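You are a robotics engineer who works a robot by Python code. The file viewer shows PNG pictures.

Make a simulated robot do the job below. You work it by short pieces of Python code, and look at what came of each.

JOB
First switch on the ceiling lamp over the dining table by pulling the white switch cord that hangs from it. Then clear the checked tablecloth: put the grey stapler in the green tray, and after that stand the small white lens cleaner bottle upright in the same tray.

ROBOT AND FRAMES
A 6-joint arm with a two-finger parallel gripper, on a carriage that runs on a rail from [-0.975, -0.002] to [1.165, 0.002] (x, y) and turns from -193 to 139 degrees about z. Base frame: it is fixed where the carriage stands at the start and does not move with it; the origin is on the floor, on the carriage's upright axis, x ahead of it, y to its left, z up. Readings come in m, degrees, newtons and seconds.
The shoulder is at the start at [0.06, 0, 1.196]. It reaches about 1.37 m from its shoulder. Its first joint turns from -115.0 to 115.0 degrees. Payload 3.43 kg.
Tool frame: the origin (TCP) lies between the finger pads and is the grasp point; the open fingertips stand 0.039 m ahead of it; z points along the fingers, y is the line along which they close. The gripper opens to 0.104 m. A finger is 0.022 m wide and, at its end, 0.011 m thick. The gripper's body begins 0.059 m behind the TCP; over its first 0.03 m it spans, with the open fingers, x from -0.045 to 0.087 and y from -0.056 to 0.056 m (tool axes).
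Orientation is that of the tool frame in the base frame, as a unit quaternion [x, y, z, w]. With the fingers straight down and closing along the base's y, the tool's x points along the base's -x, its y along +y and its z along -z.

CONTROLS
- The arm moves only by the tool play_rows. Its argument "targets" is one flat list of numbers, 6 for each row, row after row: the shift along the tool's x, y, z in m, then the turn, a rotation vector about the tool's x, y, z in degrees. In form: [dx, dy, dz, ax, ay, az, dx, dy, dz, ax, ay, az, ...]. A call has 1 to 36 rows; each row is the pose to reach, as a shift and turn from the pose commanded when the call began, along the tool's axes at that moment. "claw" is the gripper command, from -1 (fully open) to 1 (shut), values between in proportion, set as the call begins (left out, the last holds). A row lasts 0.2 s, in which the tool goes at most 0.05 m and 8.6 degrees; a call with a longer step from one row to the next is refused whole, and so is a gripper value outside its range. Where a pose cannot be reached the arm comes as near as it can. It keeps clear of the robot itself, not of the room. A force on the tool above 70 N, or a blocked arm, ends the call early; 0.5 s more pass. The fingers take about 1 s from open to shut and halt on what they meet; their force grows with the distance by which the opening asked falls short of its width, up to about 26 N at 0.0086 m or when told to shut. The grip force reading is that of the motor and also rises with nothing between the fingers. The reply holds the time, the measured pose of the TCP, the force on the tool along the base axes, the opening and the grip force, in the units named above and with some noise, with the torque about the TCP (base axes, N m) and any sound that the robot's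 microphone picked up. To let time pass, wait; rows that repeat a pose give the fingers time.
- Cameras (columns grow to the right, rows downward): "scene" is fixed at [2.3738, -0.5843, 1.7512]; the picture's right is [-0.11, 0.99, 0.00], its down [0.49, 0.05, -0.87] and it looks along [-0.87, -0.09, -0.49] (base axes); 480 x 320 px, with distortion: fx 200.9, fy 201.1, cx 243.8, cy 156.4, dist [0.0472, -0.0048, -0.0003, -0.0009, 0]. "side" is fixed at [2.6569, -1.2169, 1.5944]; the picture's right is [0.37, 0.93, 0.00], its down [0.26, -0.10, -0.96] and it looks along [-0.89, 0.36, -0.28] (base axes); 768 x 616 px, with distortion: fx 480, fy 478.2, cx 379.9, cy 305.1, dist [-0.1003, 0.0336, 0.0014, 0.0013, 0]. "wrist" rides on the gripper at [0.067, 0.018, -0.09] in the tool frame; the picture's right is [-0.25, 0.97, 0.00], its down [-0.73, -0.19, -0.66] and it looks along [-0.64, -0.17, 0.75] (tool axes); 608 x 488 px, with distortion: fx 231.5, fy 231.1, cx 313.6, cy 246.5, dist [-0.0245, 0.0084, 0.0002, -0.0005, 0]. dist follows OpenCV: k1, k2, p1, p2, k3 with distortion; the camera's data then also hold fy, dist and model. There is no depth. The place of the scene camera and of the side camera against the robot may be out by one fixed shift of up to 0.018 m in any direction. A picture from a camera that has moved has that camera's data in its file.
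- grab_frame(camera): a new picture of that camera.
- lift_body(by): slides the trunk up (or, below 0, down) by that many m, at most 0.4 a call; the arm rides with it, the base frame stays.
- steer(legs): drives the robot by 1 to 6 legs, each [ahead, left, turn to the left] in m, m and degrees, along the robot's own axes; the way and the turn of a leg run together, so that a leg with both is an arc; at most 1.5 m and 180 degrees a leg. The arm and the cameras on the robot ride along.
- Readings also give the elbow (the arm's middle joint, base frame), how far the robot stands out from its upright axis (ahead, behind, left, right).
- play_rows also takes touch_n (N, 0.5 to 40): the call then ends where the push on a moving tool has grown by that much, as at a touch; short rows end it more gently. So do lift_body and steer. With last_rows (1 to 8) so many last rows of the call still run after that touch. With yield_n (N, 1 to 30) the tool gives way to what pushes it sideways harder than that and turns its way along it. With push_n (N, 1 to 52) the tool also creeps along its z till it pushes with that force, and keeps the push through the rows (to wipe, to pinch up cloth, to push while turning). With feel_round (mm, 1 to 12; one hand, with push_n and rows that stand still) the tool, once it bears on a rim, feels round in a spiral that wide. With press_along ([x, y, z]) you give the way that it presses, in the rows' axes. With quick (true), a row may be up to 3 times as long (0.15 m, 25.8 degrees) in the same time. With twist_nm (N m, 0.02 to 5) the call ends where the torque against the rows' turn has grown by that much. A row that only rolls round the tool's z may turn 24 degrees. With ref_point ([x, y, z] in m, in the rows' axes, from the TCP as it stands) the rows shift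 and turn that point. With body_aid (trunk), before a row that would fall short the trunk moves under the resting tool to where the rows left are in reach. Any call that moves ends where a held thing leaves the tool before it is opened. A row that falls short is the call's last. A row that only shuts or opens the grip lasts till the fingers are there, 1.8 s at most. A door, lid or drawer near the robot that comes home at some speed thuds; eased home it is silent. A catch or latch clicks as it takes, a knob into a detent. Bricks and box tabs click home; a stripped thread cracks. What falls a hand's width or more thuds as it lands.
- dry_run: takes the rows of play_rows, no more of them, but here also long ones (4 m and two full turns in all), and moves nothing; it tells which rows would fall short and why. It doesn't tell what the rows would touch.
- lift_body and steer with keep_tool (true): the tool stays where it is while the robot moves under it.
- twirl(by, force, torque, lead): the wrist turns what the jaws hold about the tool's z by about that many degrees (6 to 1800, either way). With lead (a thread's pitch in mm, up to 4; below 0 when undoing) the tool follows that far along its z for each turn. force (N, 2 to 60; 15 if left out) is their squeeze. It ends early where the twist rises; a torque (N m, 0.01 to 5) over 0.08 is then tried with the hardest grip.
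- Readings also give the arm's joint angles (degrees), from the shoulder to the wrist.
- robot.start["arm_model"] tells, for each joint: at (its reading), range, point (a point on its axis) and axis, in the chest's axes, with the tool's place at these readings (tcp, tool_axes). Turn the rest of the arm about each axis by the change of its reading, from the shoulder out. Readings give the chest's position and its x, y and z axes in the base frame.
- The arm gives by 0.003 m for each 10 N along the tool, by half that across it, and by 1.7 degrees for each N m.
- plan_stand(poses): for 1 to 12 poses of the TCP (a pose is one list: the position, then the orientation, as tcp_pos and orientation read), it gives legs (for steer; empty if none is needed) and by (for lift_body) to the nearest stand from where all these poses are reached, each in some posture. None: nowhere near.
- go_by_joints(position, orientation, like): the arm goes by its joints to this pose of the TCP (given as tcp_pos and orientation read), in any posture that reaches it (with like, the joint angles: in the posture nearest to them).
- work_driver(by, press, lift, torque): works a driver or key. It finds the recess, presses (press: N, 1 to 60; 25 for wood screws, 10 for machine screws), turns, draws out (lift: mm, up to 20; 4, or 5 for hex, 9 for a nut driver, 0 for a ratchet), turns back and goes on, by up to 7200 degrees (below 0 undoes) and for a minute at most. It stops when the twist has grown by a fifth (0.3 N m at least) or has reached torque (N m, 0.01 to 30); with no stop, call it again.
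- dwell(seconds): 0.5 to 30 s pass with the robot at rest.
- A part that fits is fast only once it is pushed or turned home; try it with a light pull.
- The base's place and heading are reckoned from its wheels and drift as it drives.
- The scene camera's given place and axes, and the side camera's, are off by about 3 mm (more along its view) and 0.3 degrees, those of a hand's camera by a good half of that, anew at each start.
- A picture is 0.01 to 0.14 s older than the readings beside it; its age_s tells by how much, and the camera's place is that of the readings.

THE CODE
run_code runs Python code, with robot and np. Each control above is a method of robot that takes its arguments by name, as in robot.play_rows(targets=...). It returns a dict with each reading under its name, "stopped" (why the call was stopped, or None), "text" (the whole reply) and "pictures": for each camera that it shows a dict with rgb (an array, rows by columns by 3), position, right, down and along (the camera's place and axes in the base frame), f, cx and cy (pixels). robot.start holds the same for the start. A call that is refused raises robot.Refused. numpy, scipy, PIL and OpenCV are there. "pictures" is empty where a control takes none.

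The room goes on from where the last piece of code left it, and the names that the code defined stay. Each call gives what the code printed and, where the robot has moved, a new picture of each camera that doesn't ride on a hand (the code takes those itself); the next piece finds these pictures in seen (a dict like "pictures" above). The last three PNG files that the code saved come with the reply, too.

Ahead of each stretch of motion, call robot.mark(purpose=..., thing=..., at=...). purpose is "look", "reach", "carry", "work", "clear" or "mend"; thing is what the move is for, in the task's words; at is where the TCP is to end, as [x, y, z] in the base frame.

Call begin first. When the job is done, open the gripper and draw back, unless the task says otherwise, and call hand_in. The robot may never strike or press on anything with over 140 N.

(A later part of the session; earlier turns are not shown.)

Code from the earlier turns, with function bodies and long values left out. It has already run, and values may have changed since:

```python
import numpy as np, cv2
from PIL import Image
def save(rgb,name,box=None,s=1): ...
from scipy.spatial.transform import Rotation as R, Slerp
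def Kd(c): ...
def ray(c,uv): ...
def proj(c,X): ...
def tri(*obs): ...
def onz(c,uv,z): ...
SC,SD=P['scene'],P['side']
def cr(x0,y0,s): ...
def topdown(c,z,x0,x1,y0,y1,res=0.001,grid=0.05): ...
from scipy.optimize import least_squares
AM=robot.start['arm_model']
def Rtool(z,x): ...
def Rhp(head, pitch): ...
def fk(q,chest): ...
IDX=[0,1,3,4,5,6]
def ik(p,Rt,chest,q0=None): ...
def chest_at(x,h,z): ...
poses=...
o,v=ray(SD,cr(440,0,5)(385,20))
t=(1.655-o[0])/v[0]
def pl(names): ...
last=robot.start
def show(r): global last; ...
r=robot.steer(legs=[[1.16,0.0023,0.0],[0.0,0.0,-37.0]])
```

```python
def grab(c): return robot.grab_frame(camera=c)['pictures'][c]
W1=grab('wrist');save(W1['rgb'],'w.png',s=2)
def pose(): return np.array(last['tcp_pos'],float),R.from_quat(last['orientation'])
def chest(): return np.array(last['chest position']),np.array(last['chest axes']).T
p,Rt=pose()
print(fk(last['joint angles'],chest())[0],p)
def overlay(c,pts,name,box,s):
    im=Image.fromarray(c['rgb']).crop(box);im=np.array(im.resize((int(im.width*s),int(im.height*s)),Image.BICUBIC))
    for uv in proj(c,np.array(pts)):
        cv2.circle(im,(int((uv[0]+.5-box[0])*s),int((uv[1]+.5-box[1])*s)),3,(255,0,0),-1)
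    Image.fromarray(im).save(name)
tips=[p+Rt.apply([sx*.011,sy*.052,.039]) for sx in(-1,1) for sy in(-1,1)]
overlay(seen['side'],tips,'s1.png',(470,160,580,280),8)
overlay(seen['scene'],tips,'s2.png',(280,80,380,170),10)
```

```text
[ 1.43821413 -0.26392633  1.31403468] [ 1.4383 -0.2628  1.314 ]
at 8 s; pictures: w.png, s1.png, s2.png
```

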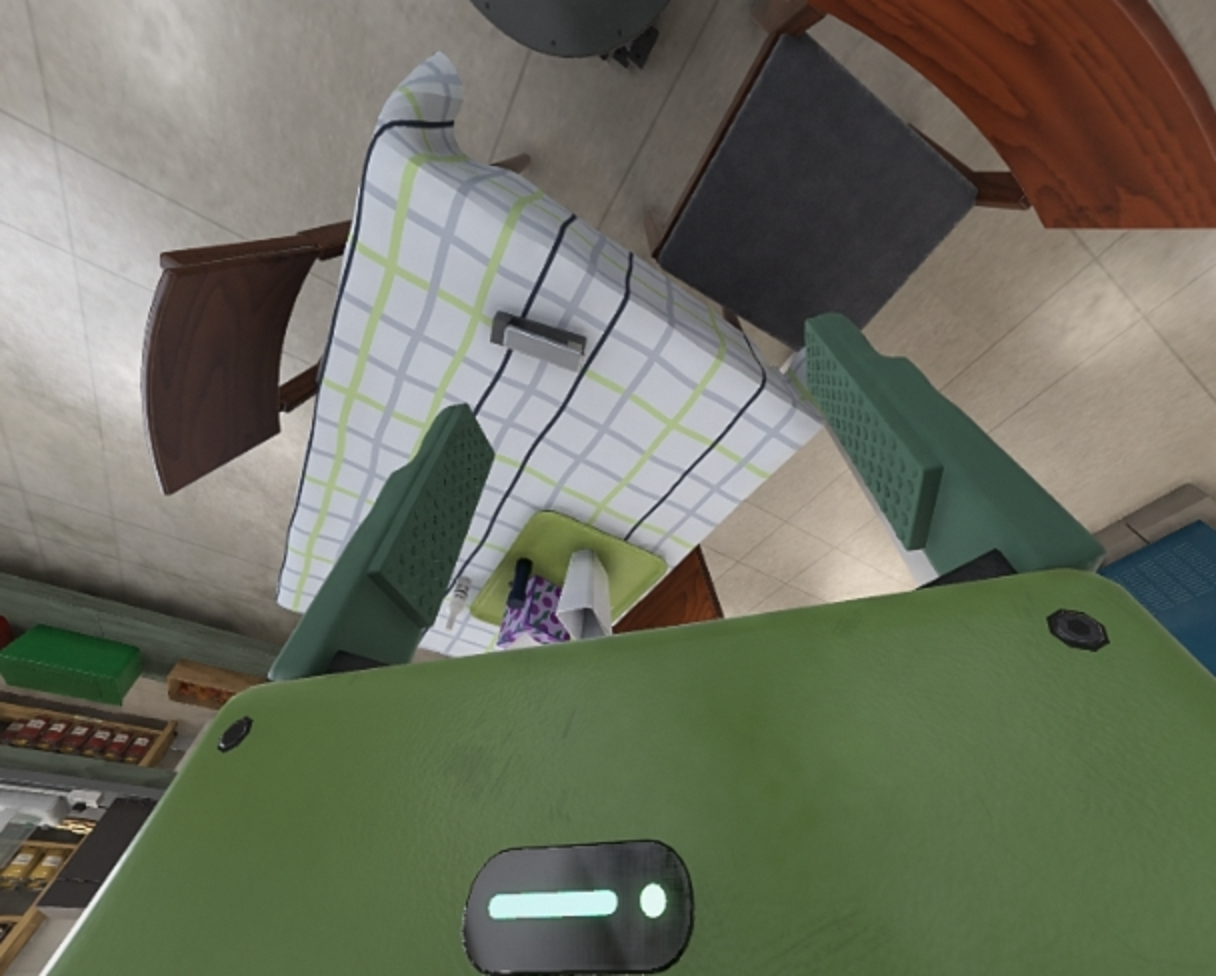

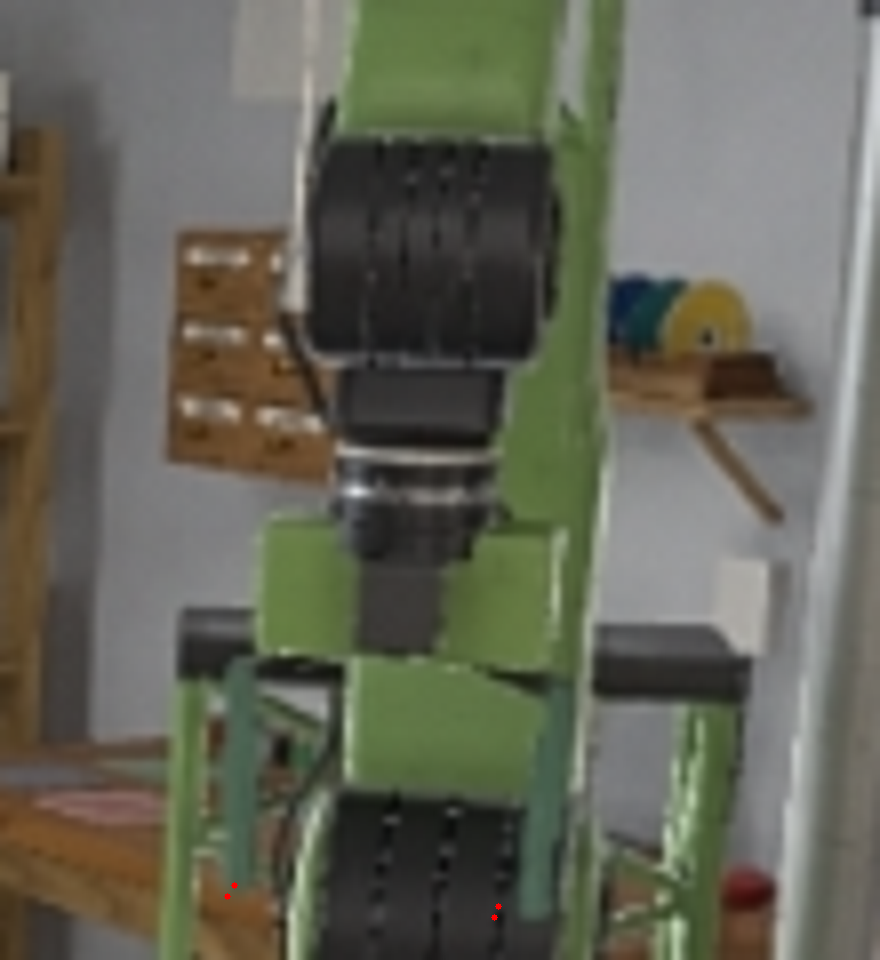

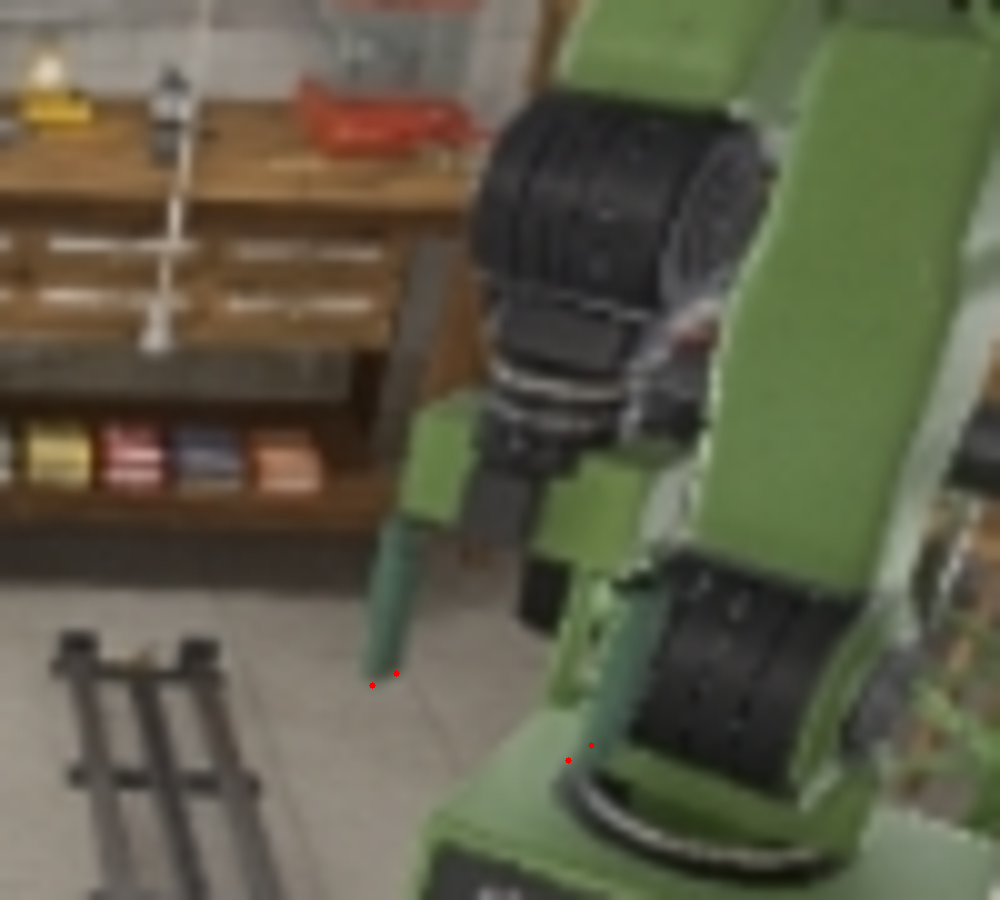

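```python
CMD=pose()
def rows_from(ps,ref=None):
    p0,R0=CMD if ref is None else ref
    out=[]
    for p,r in ps:
        out+=list(R0.inv().apply(np.array(p)-p0))+list(np.degrees((R0.inv()*r).as_rotvec()))
    return [float(x) for x in out]
def timed(fun,vmax=0.04,wmax=7.0,ramp=2.0):
    # fun(s), s 0..1 -> pose ; rows with eased ends
    S=np.linspace(0,1,301);Q=[fun(s) for s in S]
    d=[max(np.linalg.norm(Q[i+1][0]-Q[i][0])/vmax,np.degrees((Q[i+1][1]*Q[i][1].inv()).magnitude())/wmax)+1e-9 for i in range(300)]
    C=np.r_[0,np.cumsum(d)];L=C[-1];n=1
    while True:
        k=np.arange(n);v=np.minimum(1,np.minimum((k+.75)/(ramp+.5),(n-k-.25)/(ramp+.5)))
        if v.sum()>=L:break
        n+=1
    return [fun(float(s)) for s in np.interp(np.cumsum(v)/v.sum()*L,C,S)]
def line(p1,R1=None,start=None):
    p0,R0=CMD if start is None else start
    R1=R0 if R1 is None else R1;p1=np.array(p1,float);dv=(R1*R0.inv()).as_rotvec()
    return lambda s:(p0+(p1-p0)*s,R.from_rotvec(dv*s)*R0)
def dry(ps): print('dry:',len(ps),robot.dry_run(targets=rows_from(ps))['text'])
def play(ps,**kw):
    global CMD
    r=robot.play_rows(targets=rows_from(ps),**kw);show(r)
    if r['stopped']: CMD=pose();print('STOPPED',r['stopped'])
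    else:
        CMD=(np.array(ps[-1][0],float),ps[-1][1]);p,Rt=pose()
        print('err',(p-CMD[0]).round(4),np.degrees((Rt*CMD[1].inv()).as_rotvec()).round(2))
    return r
def check(ps,every=2):
    q=np.array(last['joint angles'],float)
    for i,(p,r) in enumerate(ps):
        q,e=ik(np.array(p),r,chest(),q)
        if i%every==0 or i==len(ps)-1 or e>1e-3: print(i,np.round(p,3),q.round(0),round(e,4),'elbow',fk(q,chest())[2][3].round(2))
q0=np.array(last['joint angles'],float)
pf,Rf,_=fk(q0,chest());p0,R0=CMD
q1=q0.copy();q1[0]+=0.8;q1[3]-=0.7;q1[1]-=0.7;q1[5]-=88.6
def fj(s):
    p,r,_=fk(q0+(q1-q0)*s,chest());return p+(p0-pf),(R0*Rf.inv())*r
ps=timed(fj,0.04,7.5)
print(ps[-1][0],ps[-1][1].as_matrix().round(3))
dry(ps)
```

```text
[ 1.58903974 -0.4174637   1.53506234] [[-0.012  0.7    0.714]
 [-0.007  0.714 -0.7  ]
 [-1.    -0.014 -0.004]]
dry: 15 every row is in reach
at 8 s; pictures: scene, side
```

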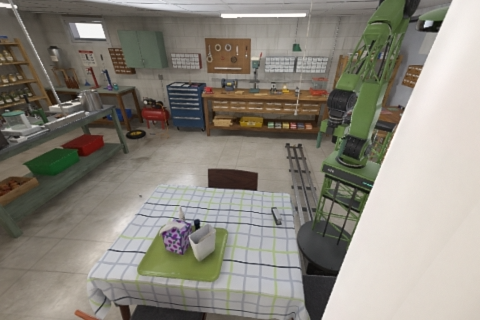

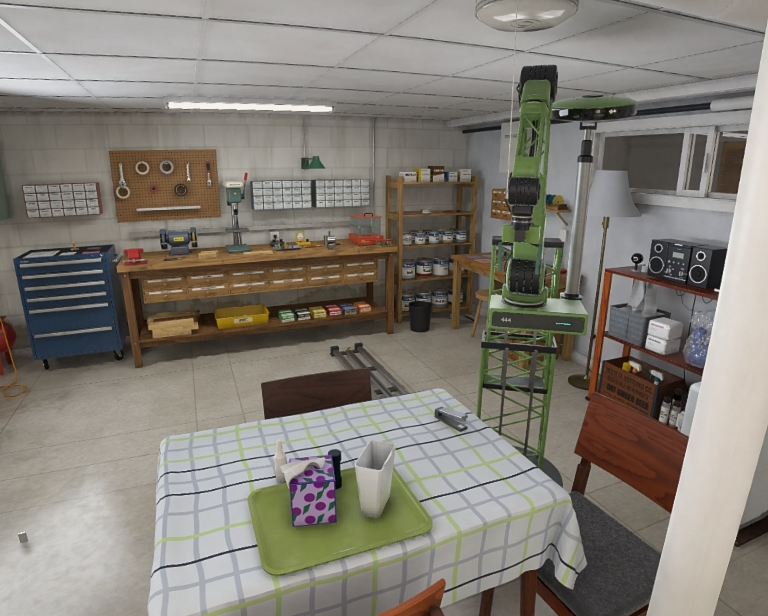

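```python
robot.mark(purpose='reach',thing='white switch cord',at=[1.652,-0.483,1.535])
play(ps,claw=-0.2)
W2=grab('wrist');save(W2['rgb'],'w.png',s=2)
S2=grab('side');C2=grab('scene')
save(C2['rgb'],'s2.png',(270,70,370,160),10)
save(S2['rgb'],'s1.png',(470,150,580,250),9)
```

```text
time_s: 11.3
tcp_pos: [1.5897, -0.4207, 1.537]
orientation: [0.265, 0.658, -0.27, 0.651]
contact_force: [0.8, 0.8, 0.3]
torque: [-0.03, -0.02, 0.03]
gripper_width: 0.0627
grip_force: 0.0
joint angles: [8.6, -1.1, 0.0, 145.7, -0.2, -54.3, -0.5]
elbow: [1.2226, -0.0547, 1.8881]
joints allow a turn about the tool's z of: [170.0, -170.0]
trunk travel left (down, up): [-0.811, 0.179]
robot x, y, heading: [1.1533, 0.0027, -36.0]
stands out: [0.644, 1.979, 0.384, 1.498]
chest position: [1.1481, 0.0024, 1.1952]
chest axes: [[0.8085, -0.5885, -0.0001], [0.5885, 0.8085, 0.0], [0.0, -0.0001, 1.0]]
err [ 0.0007 -0.0032  0.0019] [ 0.26 -0.03 -0.04]
at 11 s; pictures: scene, side, w.png, s2.png, s1.png
```

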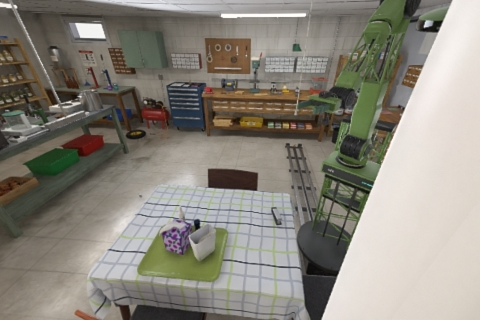

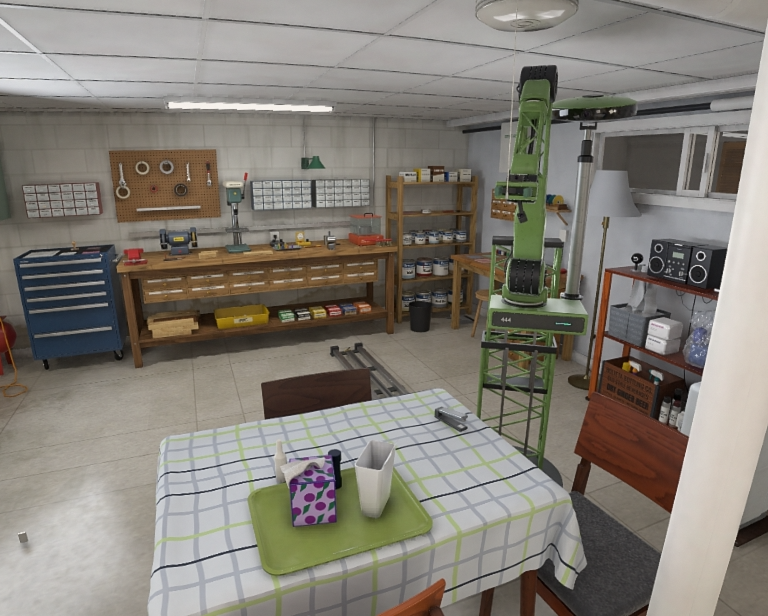

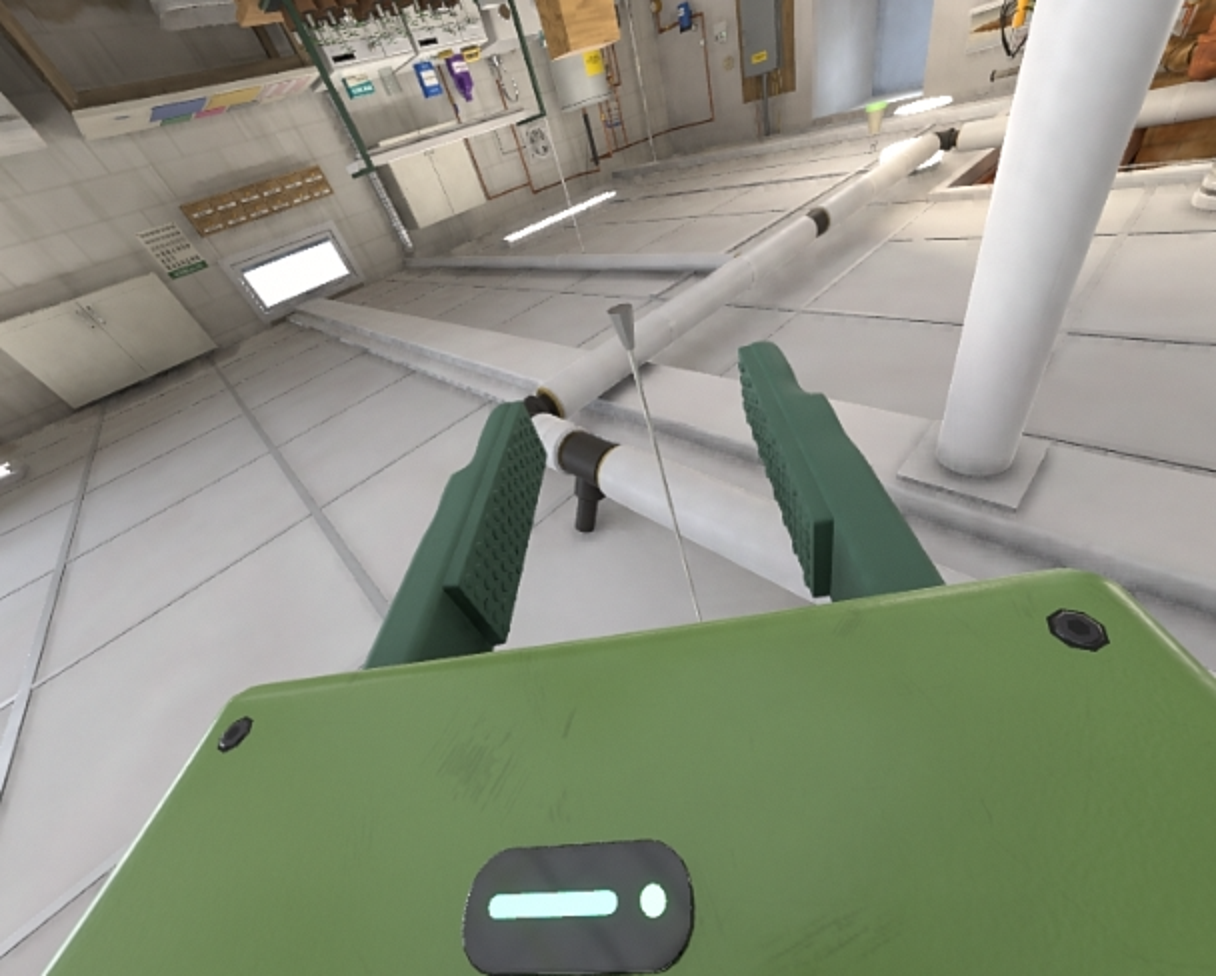

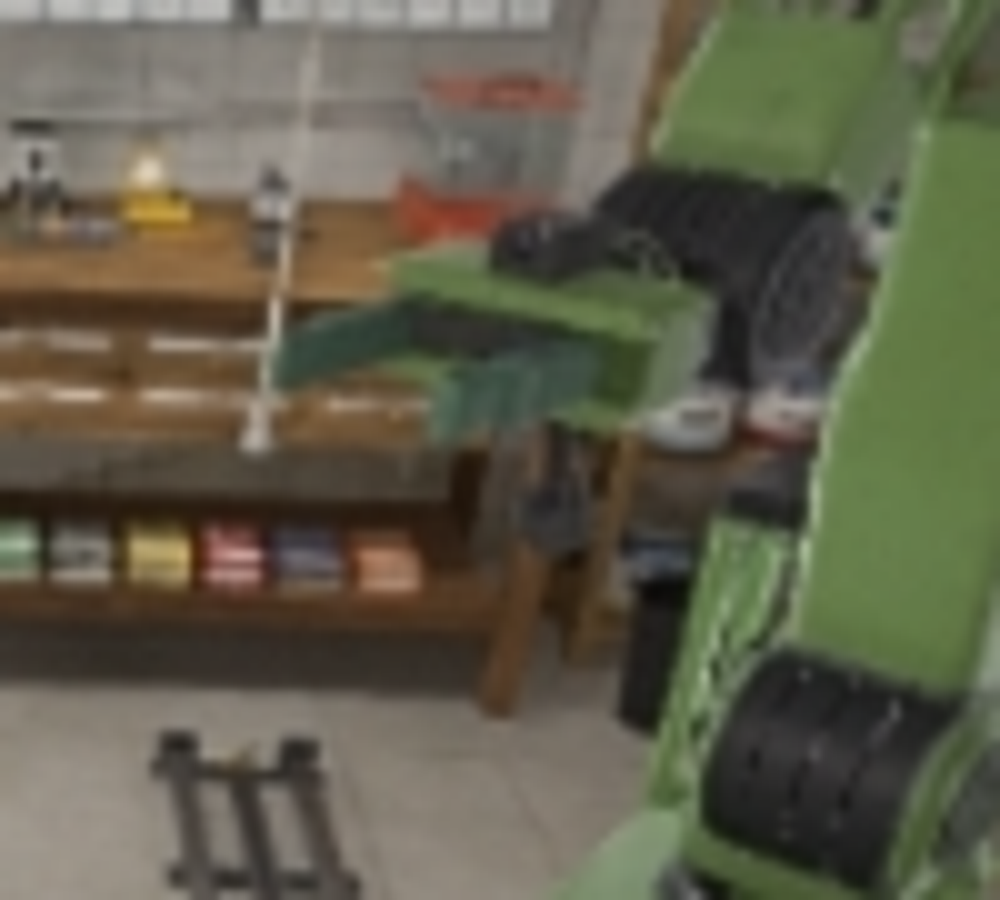

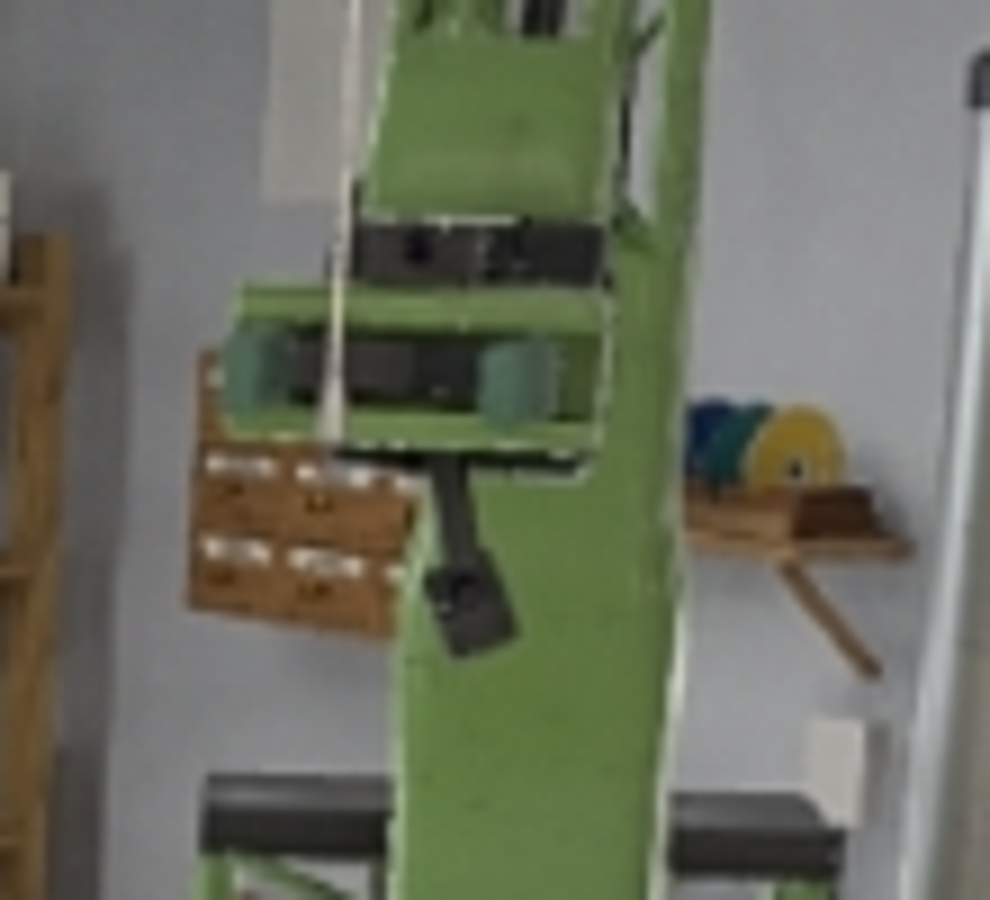

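```python
p,Rt=pose()
a=cr(470,150,9);b=cr(270,70,10);w=cr(0,0,2)
for sy,pa,pb in [(-1,(240,366),(282,368)),(1,(497,381),(443,410))]:
    X,e=tri((S2,a(*pa)),(C2,b(*pb)));T=p+Rt.apply([0,sy*(0.0627/2+.0055),.039]);print(X,e,(T-X).round(4))
X,e=tri((S2,a(331,439)),(C2,b(255,446)));print('knob bottom fixed',X,e)
X,e=tri((S2,a(331,439)),(C2,b(255,446)),(W2,w(620,309)));print('all',X,e,Rt.inv().apply(X-p))
for uv in [(620,309),(631,349),(700,620)]:
    o,v=ray(W2,w(*uv));o=Rt.inv().apply(o-p);v=Rt.inv().apply(v)
    print(uv,[(o+v*(z-o[2])/v[2]).round(4) for z in (.08,.09,.1)])
save(W2['rgb'],'w.png',(280,135,350,205),12)
```

```text
[ 1.593  -0.4619  1.5395] [0.0013, 0.0013] [-0.0013 -0.0124 -0.0024]
[ 1.6455 -0.4119  1.5388] [0.0001, 0.0001] [-0.0022 -0.0098 -0.0024]
knob bottom fixed [ 1.655  -0.476   1.5253] [0.0018, 0.0018]
all [ 1.6466 -0.4739  1.5239] [0.0041, 0.0017, 0.0027] [0.01257435 0.0020153  0.07795694]
(620, 309) [array([ 0.0118, -0.0008,  0.08  ]), array([ 0.0084, -0.0019,  0.09  ]), array([ 0.0051, -0.0029,  0.1   ])]
(631, 349) [array([-0.0039, -0.0008,  0.08  ]), array([-0.0081, -0.0018,  0.09  ]), array([-0.0124, -0.0029,  0.1   ])]
(700, 620) [array([-0.19  , -0.0034,  0.08  ]), array([-0.2053, -0.0047,  0.09  ]), array([-0.2206, -0.0059,  0.1   ])]
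at 11 s; pictures: w.png
```

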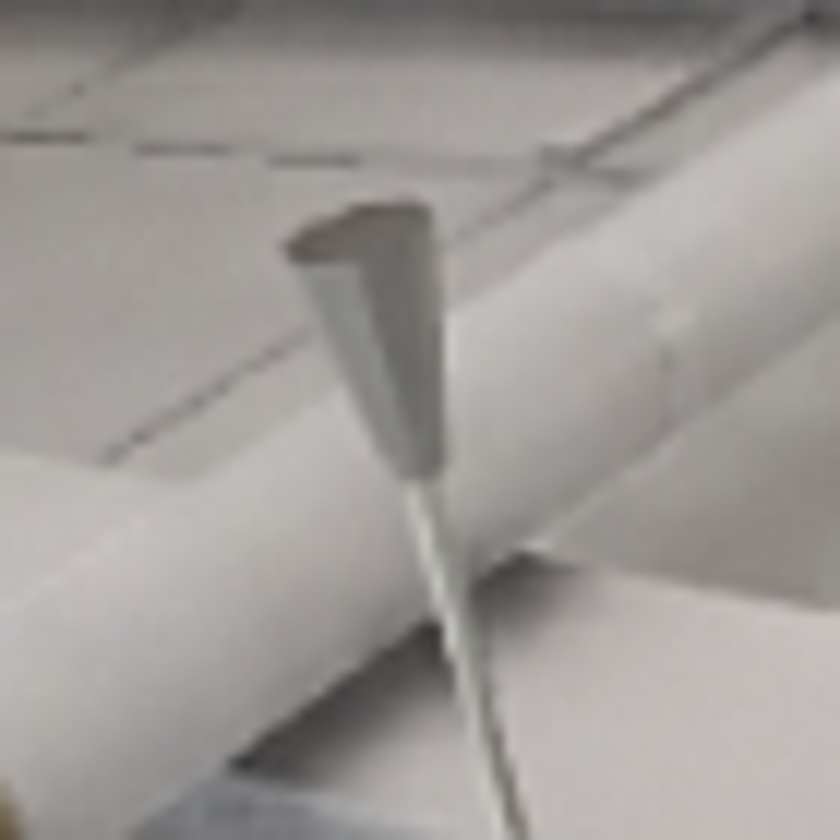

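```python
p,Rt=pose()
d=Rt.apply([-0.005,-0.002,0.078])
robot.mark(purpose='reach',thing='white switch cord',at=[float(x) for x in p+d])
play(timed(line(CMD[0]+d),0.025))
W3=grab('wrist');save(W3['rgb'],'w.png',(200,140,440,340),5)
```

```text
time_s: 13.0
tcp_pos: [1.6443, -0.4766, 1.5401]
orientation: [0.264, 0.658, -0.27, 0.651]
contact_force: [-0.6, 0.2, -1.1]
torque: [0.03, 0.01, 0.01]
gripper_width: 0.0627
grip_force: 0.0
joint angles: [8.8, 4.5, 0.0, 138.3, -0.5, -52.5, -0.3]
elbow: [1.2681, -0.1045, 1.8796]
joints allow a turn about the tool's z of: [170.0, -170.0]
trunk travel left (down, up): [-0.811, 0.179]
robot x, y, heading: [1.1533, 0.0027, -36.0]
stands out: [0.721, 1.979, 0.385, 1.498]
chest position: [1.1482, 0.0024, 1.1952]
chest axes: [[0.8085, -0.5885, -0.0001], [0.5885, 0.8085, -0.0001], [0.0001, 0.0, 1.0]]
err [ 0.0009 -0.0031  0.0005] [0.18 0.01 0.03]
at 13 s; pictures: scene, side, w.png
```

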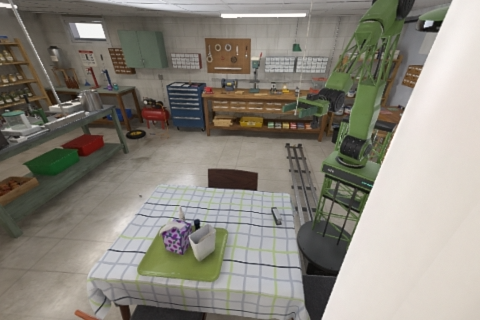

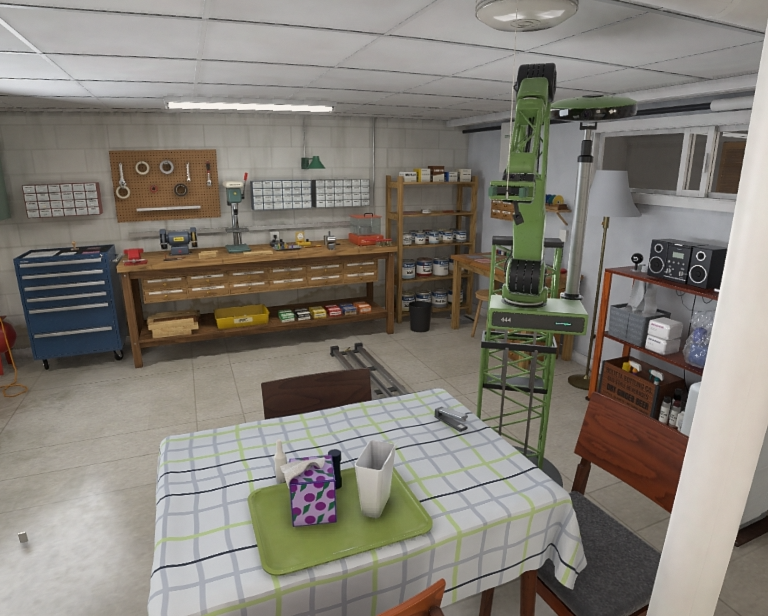

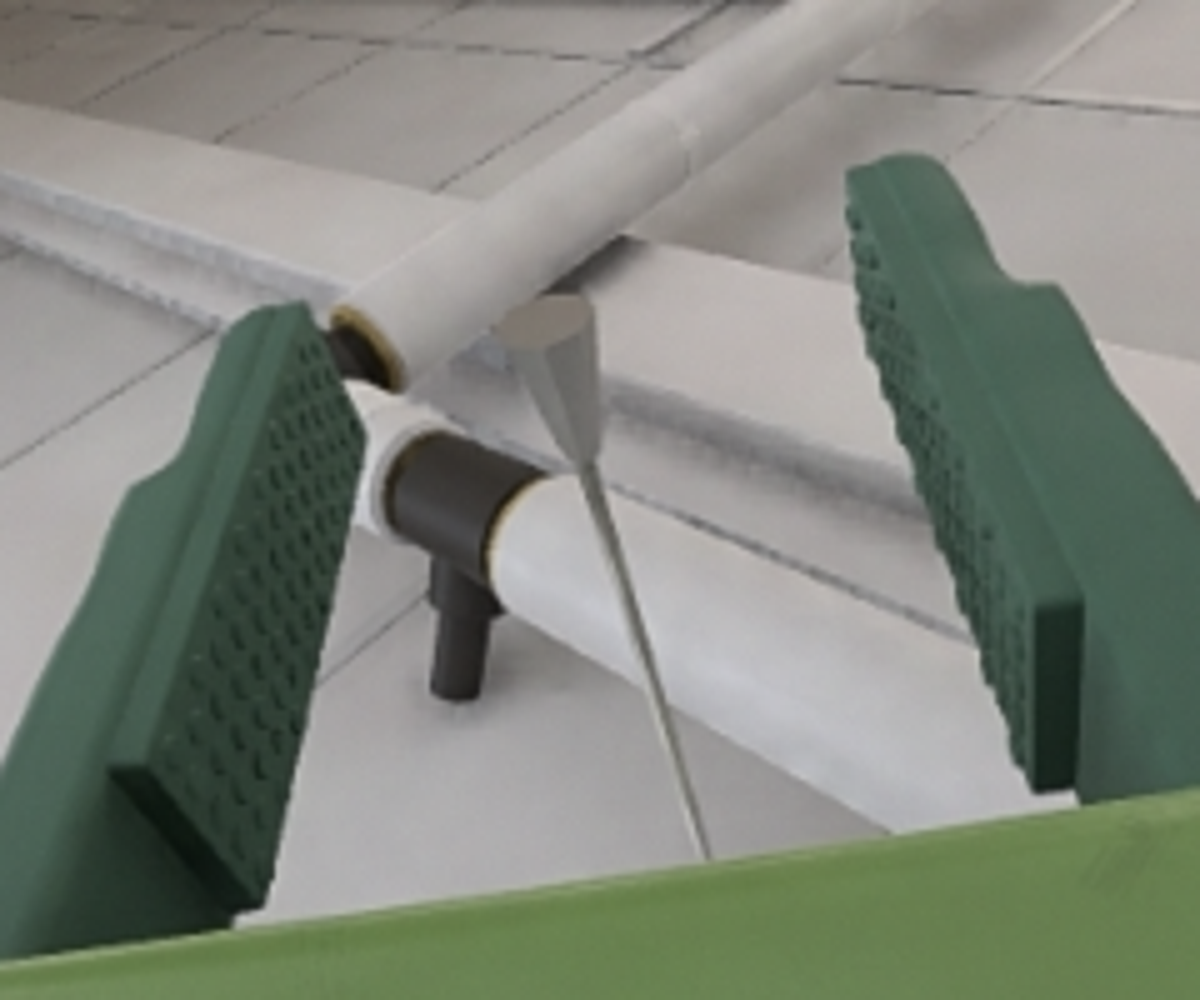

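```python
p,Rt=pose()
for u,v in [((358,232),(546,320)),((415,480),(585,462))]:
    X,e=tri((W2,cr(280,135,12)(*u)),(W3,cr(200,140,5)(*v)));print(X,e,Rt.inv().apply(X-p).round(4))
for uv in [(305,305),(365,432),(150,768),(265,908)]:
    o,v=ray(W3,cr(200,140,5)(*uv));o=Rt.inv().apply(o-p);v=Rt.inv().apply(v);print((o+v*(-0.0313-o[1])/v[1]).round(4))
```

```text
[ 1.6461 -0.4763  1.5245] [0.0008, 0.0008] [0.0156 0.0017 0.0012]
[ 1.6446 -0.4751  1.5396] [0.0009, 0.0009] [ 0.0005  0.0013 -0.0008]
[ 0.006  -0.0313  0.0345]
[-0.0139 -0.0313  0.0348]
[ 0.0054 -0.0313 -0.035 ]
[-0.0155 -0.0313 -0.0348]
at 13 s; pictures: none, as the robot has not moved
```

```python
p,Rt=pose()
robot.mark(purpose='work',thing='white switch cord',at=[float(p[0]),float(p[1]),float(p[2]-0.03)])
play([CMD],claw=1.0)
CORD0=CMD
if last['gripper_width']>0.001:
    play([(CMD[0]+np.array([0,0,-0.002*i]),CMD[1]) for i in range(1,21)],touch_n=12)
W4=grab('wrist');save(W4['rgb'],'w.png',(200,140,440,340),4)
```

```text
time_s: 13.9
tcp_pos: [1.644, -0.477, 1.5401]
orientation: [0.265, 0.657, -0.271, 0.651]
contact_force: [-0.2, -3.4, 0.3]
mean force: [-0.08, -0.58, 0.07]
torque: [-0.03, 0.05, 0.03]
gripper_width: 0.008
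grip_force: 25.9
joint angles: [8.9, 4.5, 0.0, 138.3, -0.5, -52.5, -0.4]
elbow: [1.2681, -0.1045, 1.8796]
joints allow a turn about the tool's z of: [170.0, -170.0]
trunk travel left (down, up): [-0.811, 0.179]
robot x, y, heading: [1.1533, 0.0027, -36.0]
stands out: [0.707, 1.979, 0.384, 1.498]
chest position: [1.1481, 0.0022, 1.1952]
chest axes: [[0.8084, -0.5886, -0.0002], [0.5886, 0.8084, 0.0001], [0.0, -0.0002, 1.0]]
err [ 0.0006 -0.0035  0.0005] [ 0.15 -0.07 -0.15]
time_s: 17.4
tcp_pos: [1.6444, -0.4776, 1.5166]
orientation: [0.264, 0.657, -0.271, 0.652]
contact_force: [0.2, -3.5, 4.1]
torque: [-0.08, -0.01, -0.01]
gripper_width: 0.008
grip_force: 25.8
joint angles: [8.9, 6.5, 0.0, 140.1, -0.4, -56.6, -0.4]
elbow: [1.2879, -0.1216, 1.8737]
joints allow a turn about the tool's z of: [170.0, -170.0]
trunk travel left (down, up): [-0.811, 0.179]
robot x, y, heading: [1.1533, 0.0027, -36.0]
stands out: [0.707, 1.979, 0.384, 1.498]
chest position: [1.148, 0.0023, 1.1951]
chest axes: [[0.8084, -0.5886, 0.0], [0.5886, 0.8084, 0.0001], [-0.0001, -0.0001, 1.0]]
heard: click
stopped in row 15: the force on the tool changed by as much as was asked; the commanded pose now lies on the row's line, as far along as the tool got
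STOPPED stopped in row 15: the force on the tool changed by as much as was asked; the commanded pose now lies on the row's line, as far along as the tool got
at 17 s; pictures: scene, side, w.png
```

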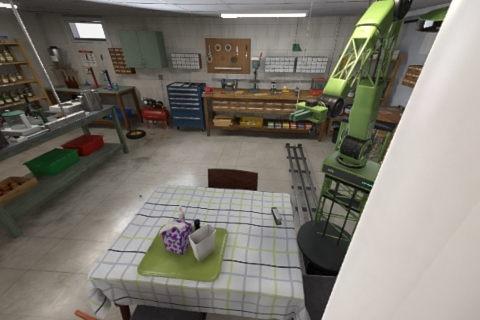

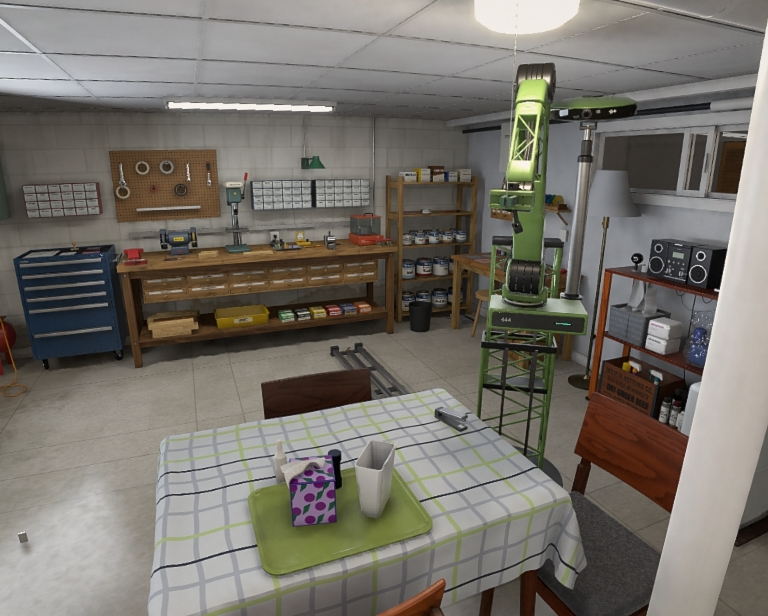

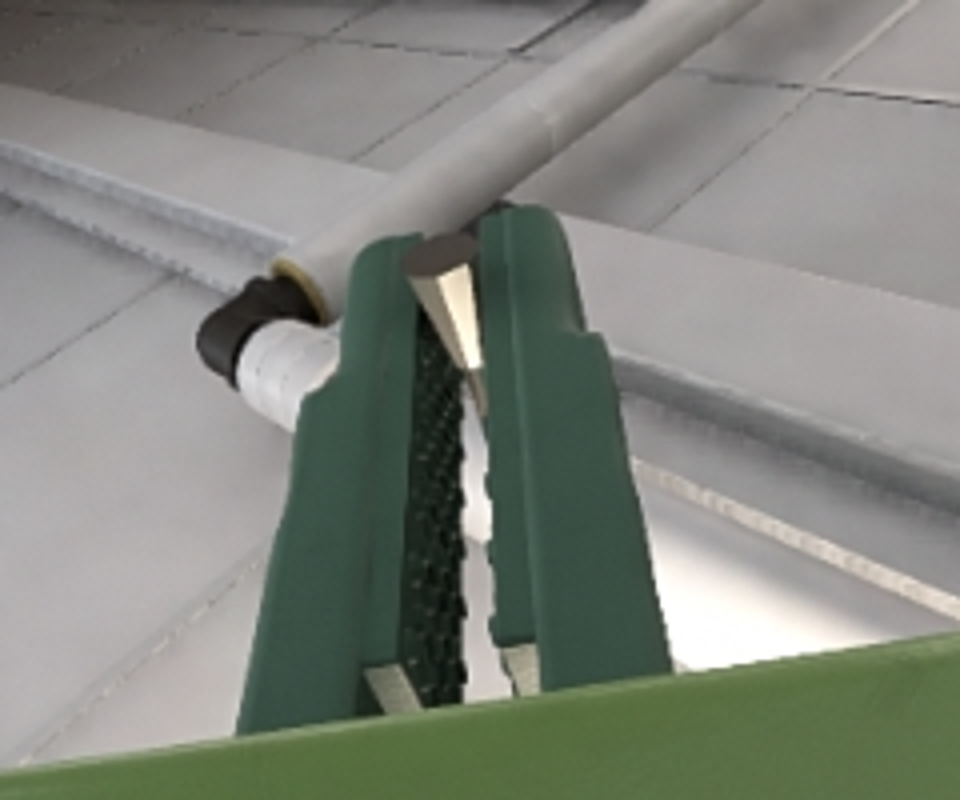

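```python
p,Rt=pose()
tgt=np.array([p[0],p[1],1.540])
robot.mark(purpose='work',thing='white switch cord',at=[float(x) for x in tgt])
play(timed(line(tgt),0.01))
robot.mark(purpose='clear',thing='white switch cord',at=[1.59,-0.425,1.50])
play([CMD],claw=-0.4)
save(W1['rgb'],'w.png',(230,140,310,200),14)
save(SD['rgb'],'s1.png',(425,398,480,440),20)
save(W1['rgb'],'w2.png',(210,245,345,330),9)
```

```text
time_s: 18.7
tcp_pos: [1.645, -0.4775, 1.5388]
orientation: [0.266, 0.658, -0.271, 0.651]
contact_force: [2.3, -4.7, 0.6]
torque: [-0.01, 0.02, -0.04]
gripper_width: 0.008
grip_force: 26.5
joint angles: [8.9, 4.6, 0.0, 138.4, -0.5, -52.6, -0.4]
elbow: [1.2698, -0.1043, 1.8798]
joints allow a turn about the tool's z of: [170.0, -170.0]
trunk travel left (down, up): [-0.811, 0.179]
robot x, y, heading: [1.1533, 0.0027, -36.0]
stands out: [0.707, 1.979, 0.384, 1.498]
chest position: [1.1482, 0.0022, 1.1952]
chest axes: [[0.8084, -0.5886, -0.0002], [0.5886, 0.8084, 0.0001], [0.0001, -0.0003, 1.0]]
err [ 0.0006  0.0001 -0.0012] [ 0.21  0.09 -0.15]
time_s: 20.1
tcp_pos: [1.6449, -0.4774, 1.5389]
orientation: [0.266, 0.657, -0.271, 0.651]
contact_force: [0.9, 0.6, -0.1]
mean force: [0.15, 0.0, 0.21]
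torque: [0.03, -0.02, 0.04]
gripper_width: 0.0724
grip_force: 0.1
joint angles: [8.9, 4.7, 0.0, 138.4, -0.5, -52.7, -0.3]
elbow: [1.2698, -0.1043, 1.8798]
joints allow a turn about the tool's z of: [170.0, -170.0]
trunk travel left (down, up): [-0.811, 0.179]
robot x, y, heading: [1.1533, 0.0027, -36.0]
stands out: [0.724, 1.979, 0.384, 1.498]
chest position: [1.1481, 0.0024, 1.1952]
chest axes: [[0.8085, -0.5885, 0.0], [0.5885, 0.8085, 0.0], [0.0, 0.0, 1.0]]
err [ 0.0005  0.0002 -0.0011] [ 0.18  0.01 -0.18]
at 20 s; pictures: scene, side, w.png, s1.png, w2.png
```

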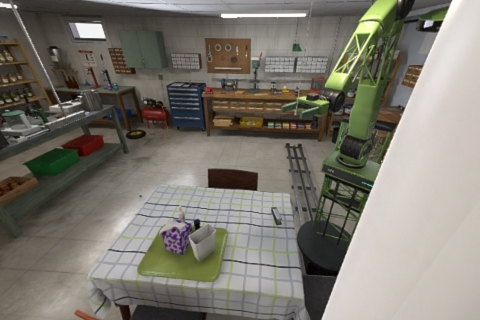

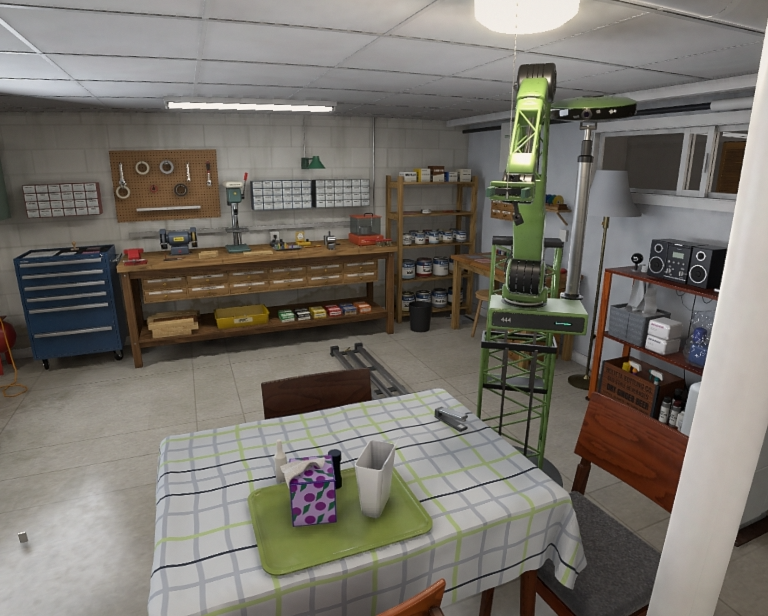

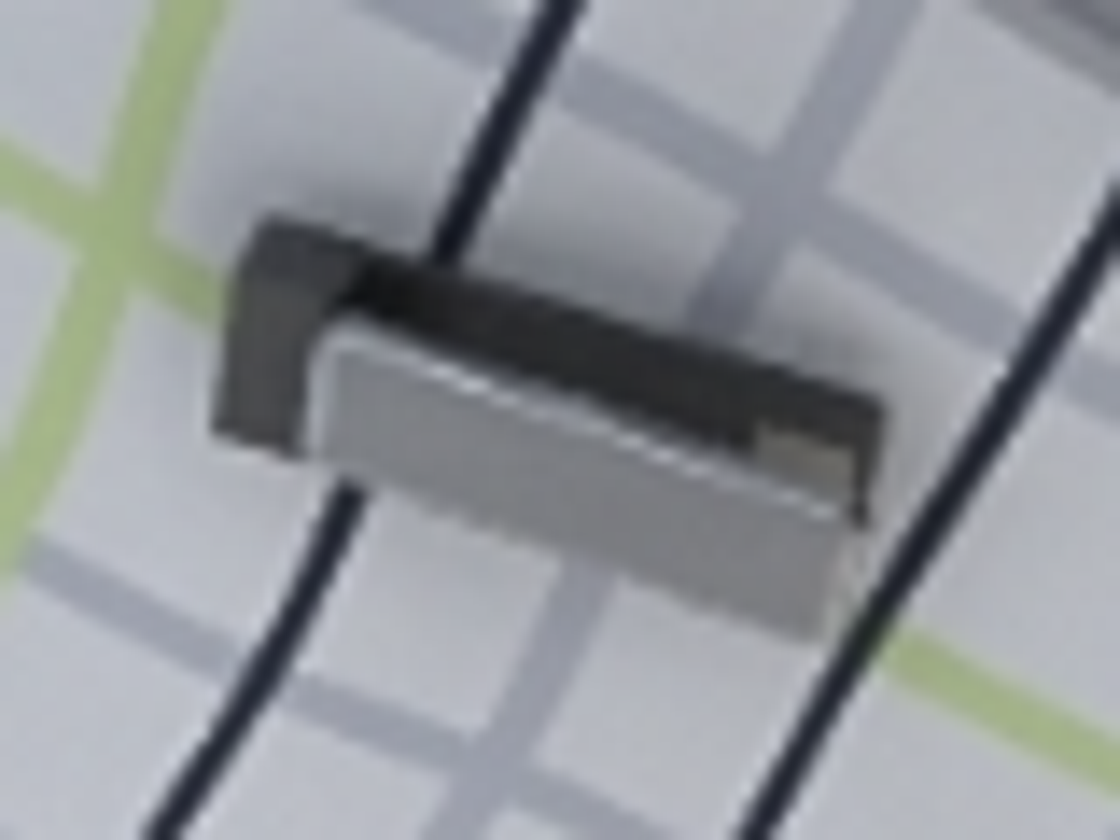

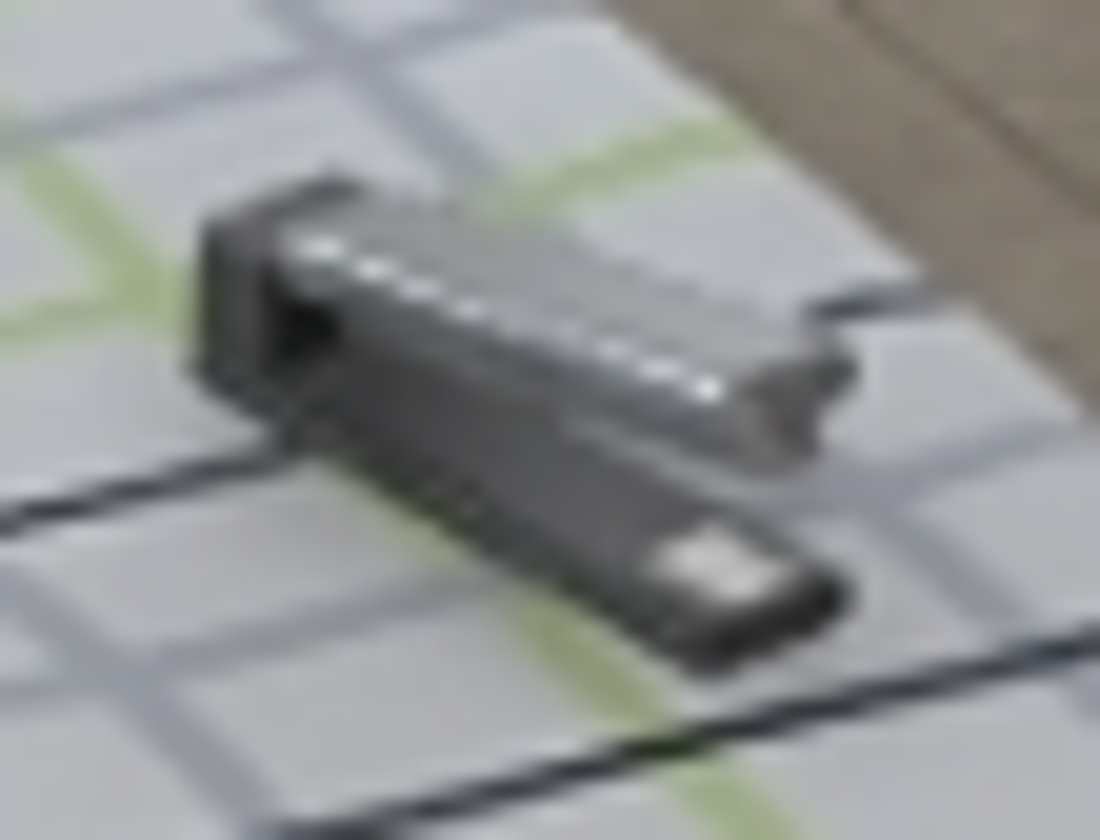

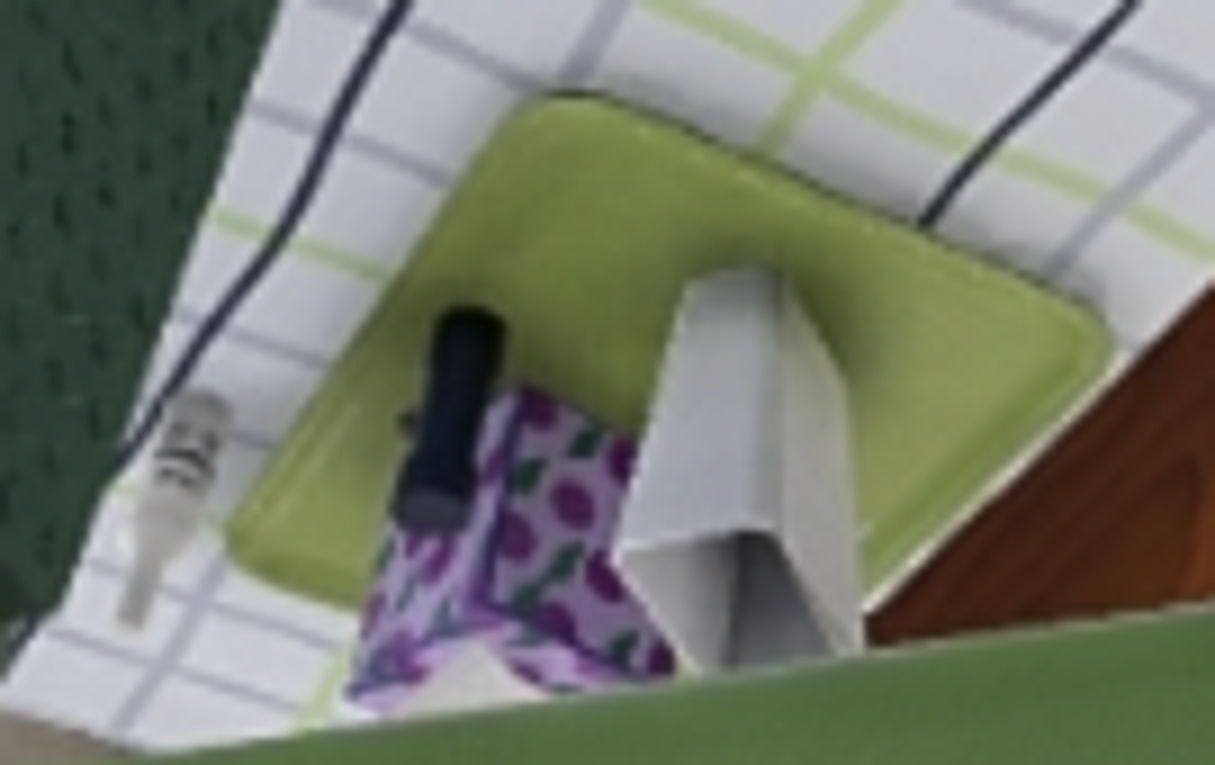

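```python
def shifted(c,d): c=dict(c);c['position']=np.array(c['position'])+d;return c
SH=np.array([-0.004,-0.008,-0.002]);SDc=shifted(SD,SH);SCc=shifted(SC,SH)
a=cr(425,398,20);w=cr(230,140,14)
for n,u,v in [('base front +y',(850,590),(884,408)),('rear top -y',(205,228),(215,430)),('arm front -y',(725,390),(815,638)),('arm front +y',(845,335),(845,522))]:
    print(n,tri((SDc,a(*u)),(W1,w(*v))))
print('cloth',tri((SDc,a(135,295)),(W1,w(118,250))))
print(onz(SDc,a(195,375),.778),onz(SDc,a(700,680),.778),onz(SDc,a(850,612),.778),onz(W1,w(270,215),.778),onz(W1,w(884,402),.778))
save(topdown(W1,0.78,1.2,2.0,-1.25,-0.35),'t1.png')
def bez(pts):
    pts=np.array(pts,float)
    def f(s):
        q=pts.copy()
        while len(q)>1:q=q[:-1]*(1-s)+q[1:]*s
        return q[0]
    return f
def sm(s,a=0,b=1):
    t=np.clip((s-a)/(b-a),0,1);return t*t*(3-2*t)
p0,R0=CMD;cp=chest()[0]
w0=p0-R0.apply([0,0,0.2145]);w1=np.array([1.424,-0.487,0.94+0.2145])
def cyl(w): return np.array([np.hypot(*(w-cp)[:2]),np.degrees(np.arctan2(w[1]-cp[1],w[0]-cp[0])),w[2]])
c0,c1=cyl(w0),cyl(w1);print(c0,c1)
E0=(R0*Rhp(c0[1],90).inv()).as_rotvec()
fb=bez([[c0[0],c0[2]],[c0[0]-0.02,c0[2]-0.08],[c1[0],c1[2]+0.2],[c1[0],c1[2]]])
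def f1(s):
    r,z=fb(s);az=c0[1]+(c1[1]-c0[1])*sm(s,0.12,1)
    Rr=R.from_rotvec(E0*(1-sm(s,0,.3)))*Rhp(az,90*(1-sm(s,0,0.95)))*R.from_euler('z',-(13-c1[1])*sm(s,0.2,1),degrees=True)
    w=np.array([cp[0]+r*np.cos(np.radians(az)),cp[1]+r*np.sin(np.radians(az)),z])
    return w+Rr.apply([0,0,0.2145]),Rr
ps=timed(f1,0.045,7.8);check(ps);dry(ps)
```

```text
base front +y (array([ 1.4867, -0.4499,  0.7839]), [0.0012, 0.0012])
rear top -y (array([ 1.3781, -0.5114,  0.8084]), [0.0008, 0.0008])
arm front -y (array([ 1.4912, -0.4789,  0.8291]), [0.0012, 0.0012])
arm front +y (array([ 1.4851, -0.4538,  0.8308]), [0.0004, 0.0004])
cloth (array([ 1.3465, -0.505 ,  0.7772]), [0.0027, 0.0027])
[ 1.3731 -0.5103  0.778 ] [ 1.4919 -0.4821  0.778 ] [ 1.4831 -0.4486  0.778 ] [ 1.3705 -0.4805  0.778 ] [ 1.4876 -0.4502  0.778 ]
[  0.47595368 -43.85511665   1.54060067] [  0.5618124 -60.5878034   1.1545   ]
0 [ 1.643 -0.476  1.527] [  9.   5.   0. 139.  -1. -54.  -0.] 0.0 elbow [ 1.27 -0.11  1.88]
2 [ 1.641 -0.478  1.453] [  9.   9.   0. 142.  -1. -51.   0.] 0.0 elbow [ 1.3  -0.14  1.87]
4 [ 1.624 -0.49   1.37 ] [ 11.  13.   0. 143.  -2. -43.  -3.] 0.0 elbow [ 1.33 -0.18  1.86]
6 [ 1.596 -0.499  1.296] [ 14.  17.   0. 144.  -2. -34. -12.] 0.0 elbow [ 1.35 -0.22  1.84]
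8 [ 1.564 -0.502  1.232] [ 16.  21.   0. 144.  -3. -26. -22.] 0.0 elbow [ 1.37 -0.26  1.82]
10 [ 1.528 -0.5    1.174] [ 19.  25.   0. 144.  -3. -19. -33.] 0.0 elbow [ 1.39 -0.3   1.8 ]
12 [ 1.492 -0.495  1.12 ] [ 22.  29.   0. 144.  -4. -12. -45.] 0.0 elbow [ 1.4  -0.35  1.77]
14 [ 1.455 -0.487  1.062] [ 24.  35.   0. 143.  -3.  -6. -59.] 0.0 elbow [ 1.41 -0.41  1.73]
16 [ 1.426 -0.484  0.983] [ 27.  44.   0. 143.  -0.  -7. -75.] 0.0 elbow [ 1.43 -0.49  1.66]
18 [ 1.424 -0.487  0.94 ] [ 27.  49.   0. 142.   0. -11. -76.] 0.0 elbow [ 1.44 -0.52  1.61]
dry: 19 would fall short: row 13, 14, 15, 16, 17, 18, 19 (row 13: the arm would meet the robot's body; short by 0.011 m and 3.0 degrees; no clear posture reaches the last pose from here; it does with the tool turned by [-7.0, 29.0, 0.0] degrees about the base axes; with body_aid the robot looks for a place from which the rows are in reach)
at 20 s; pictures: scene, side, t1.png
```

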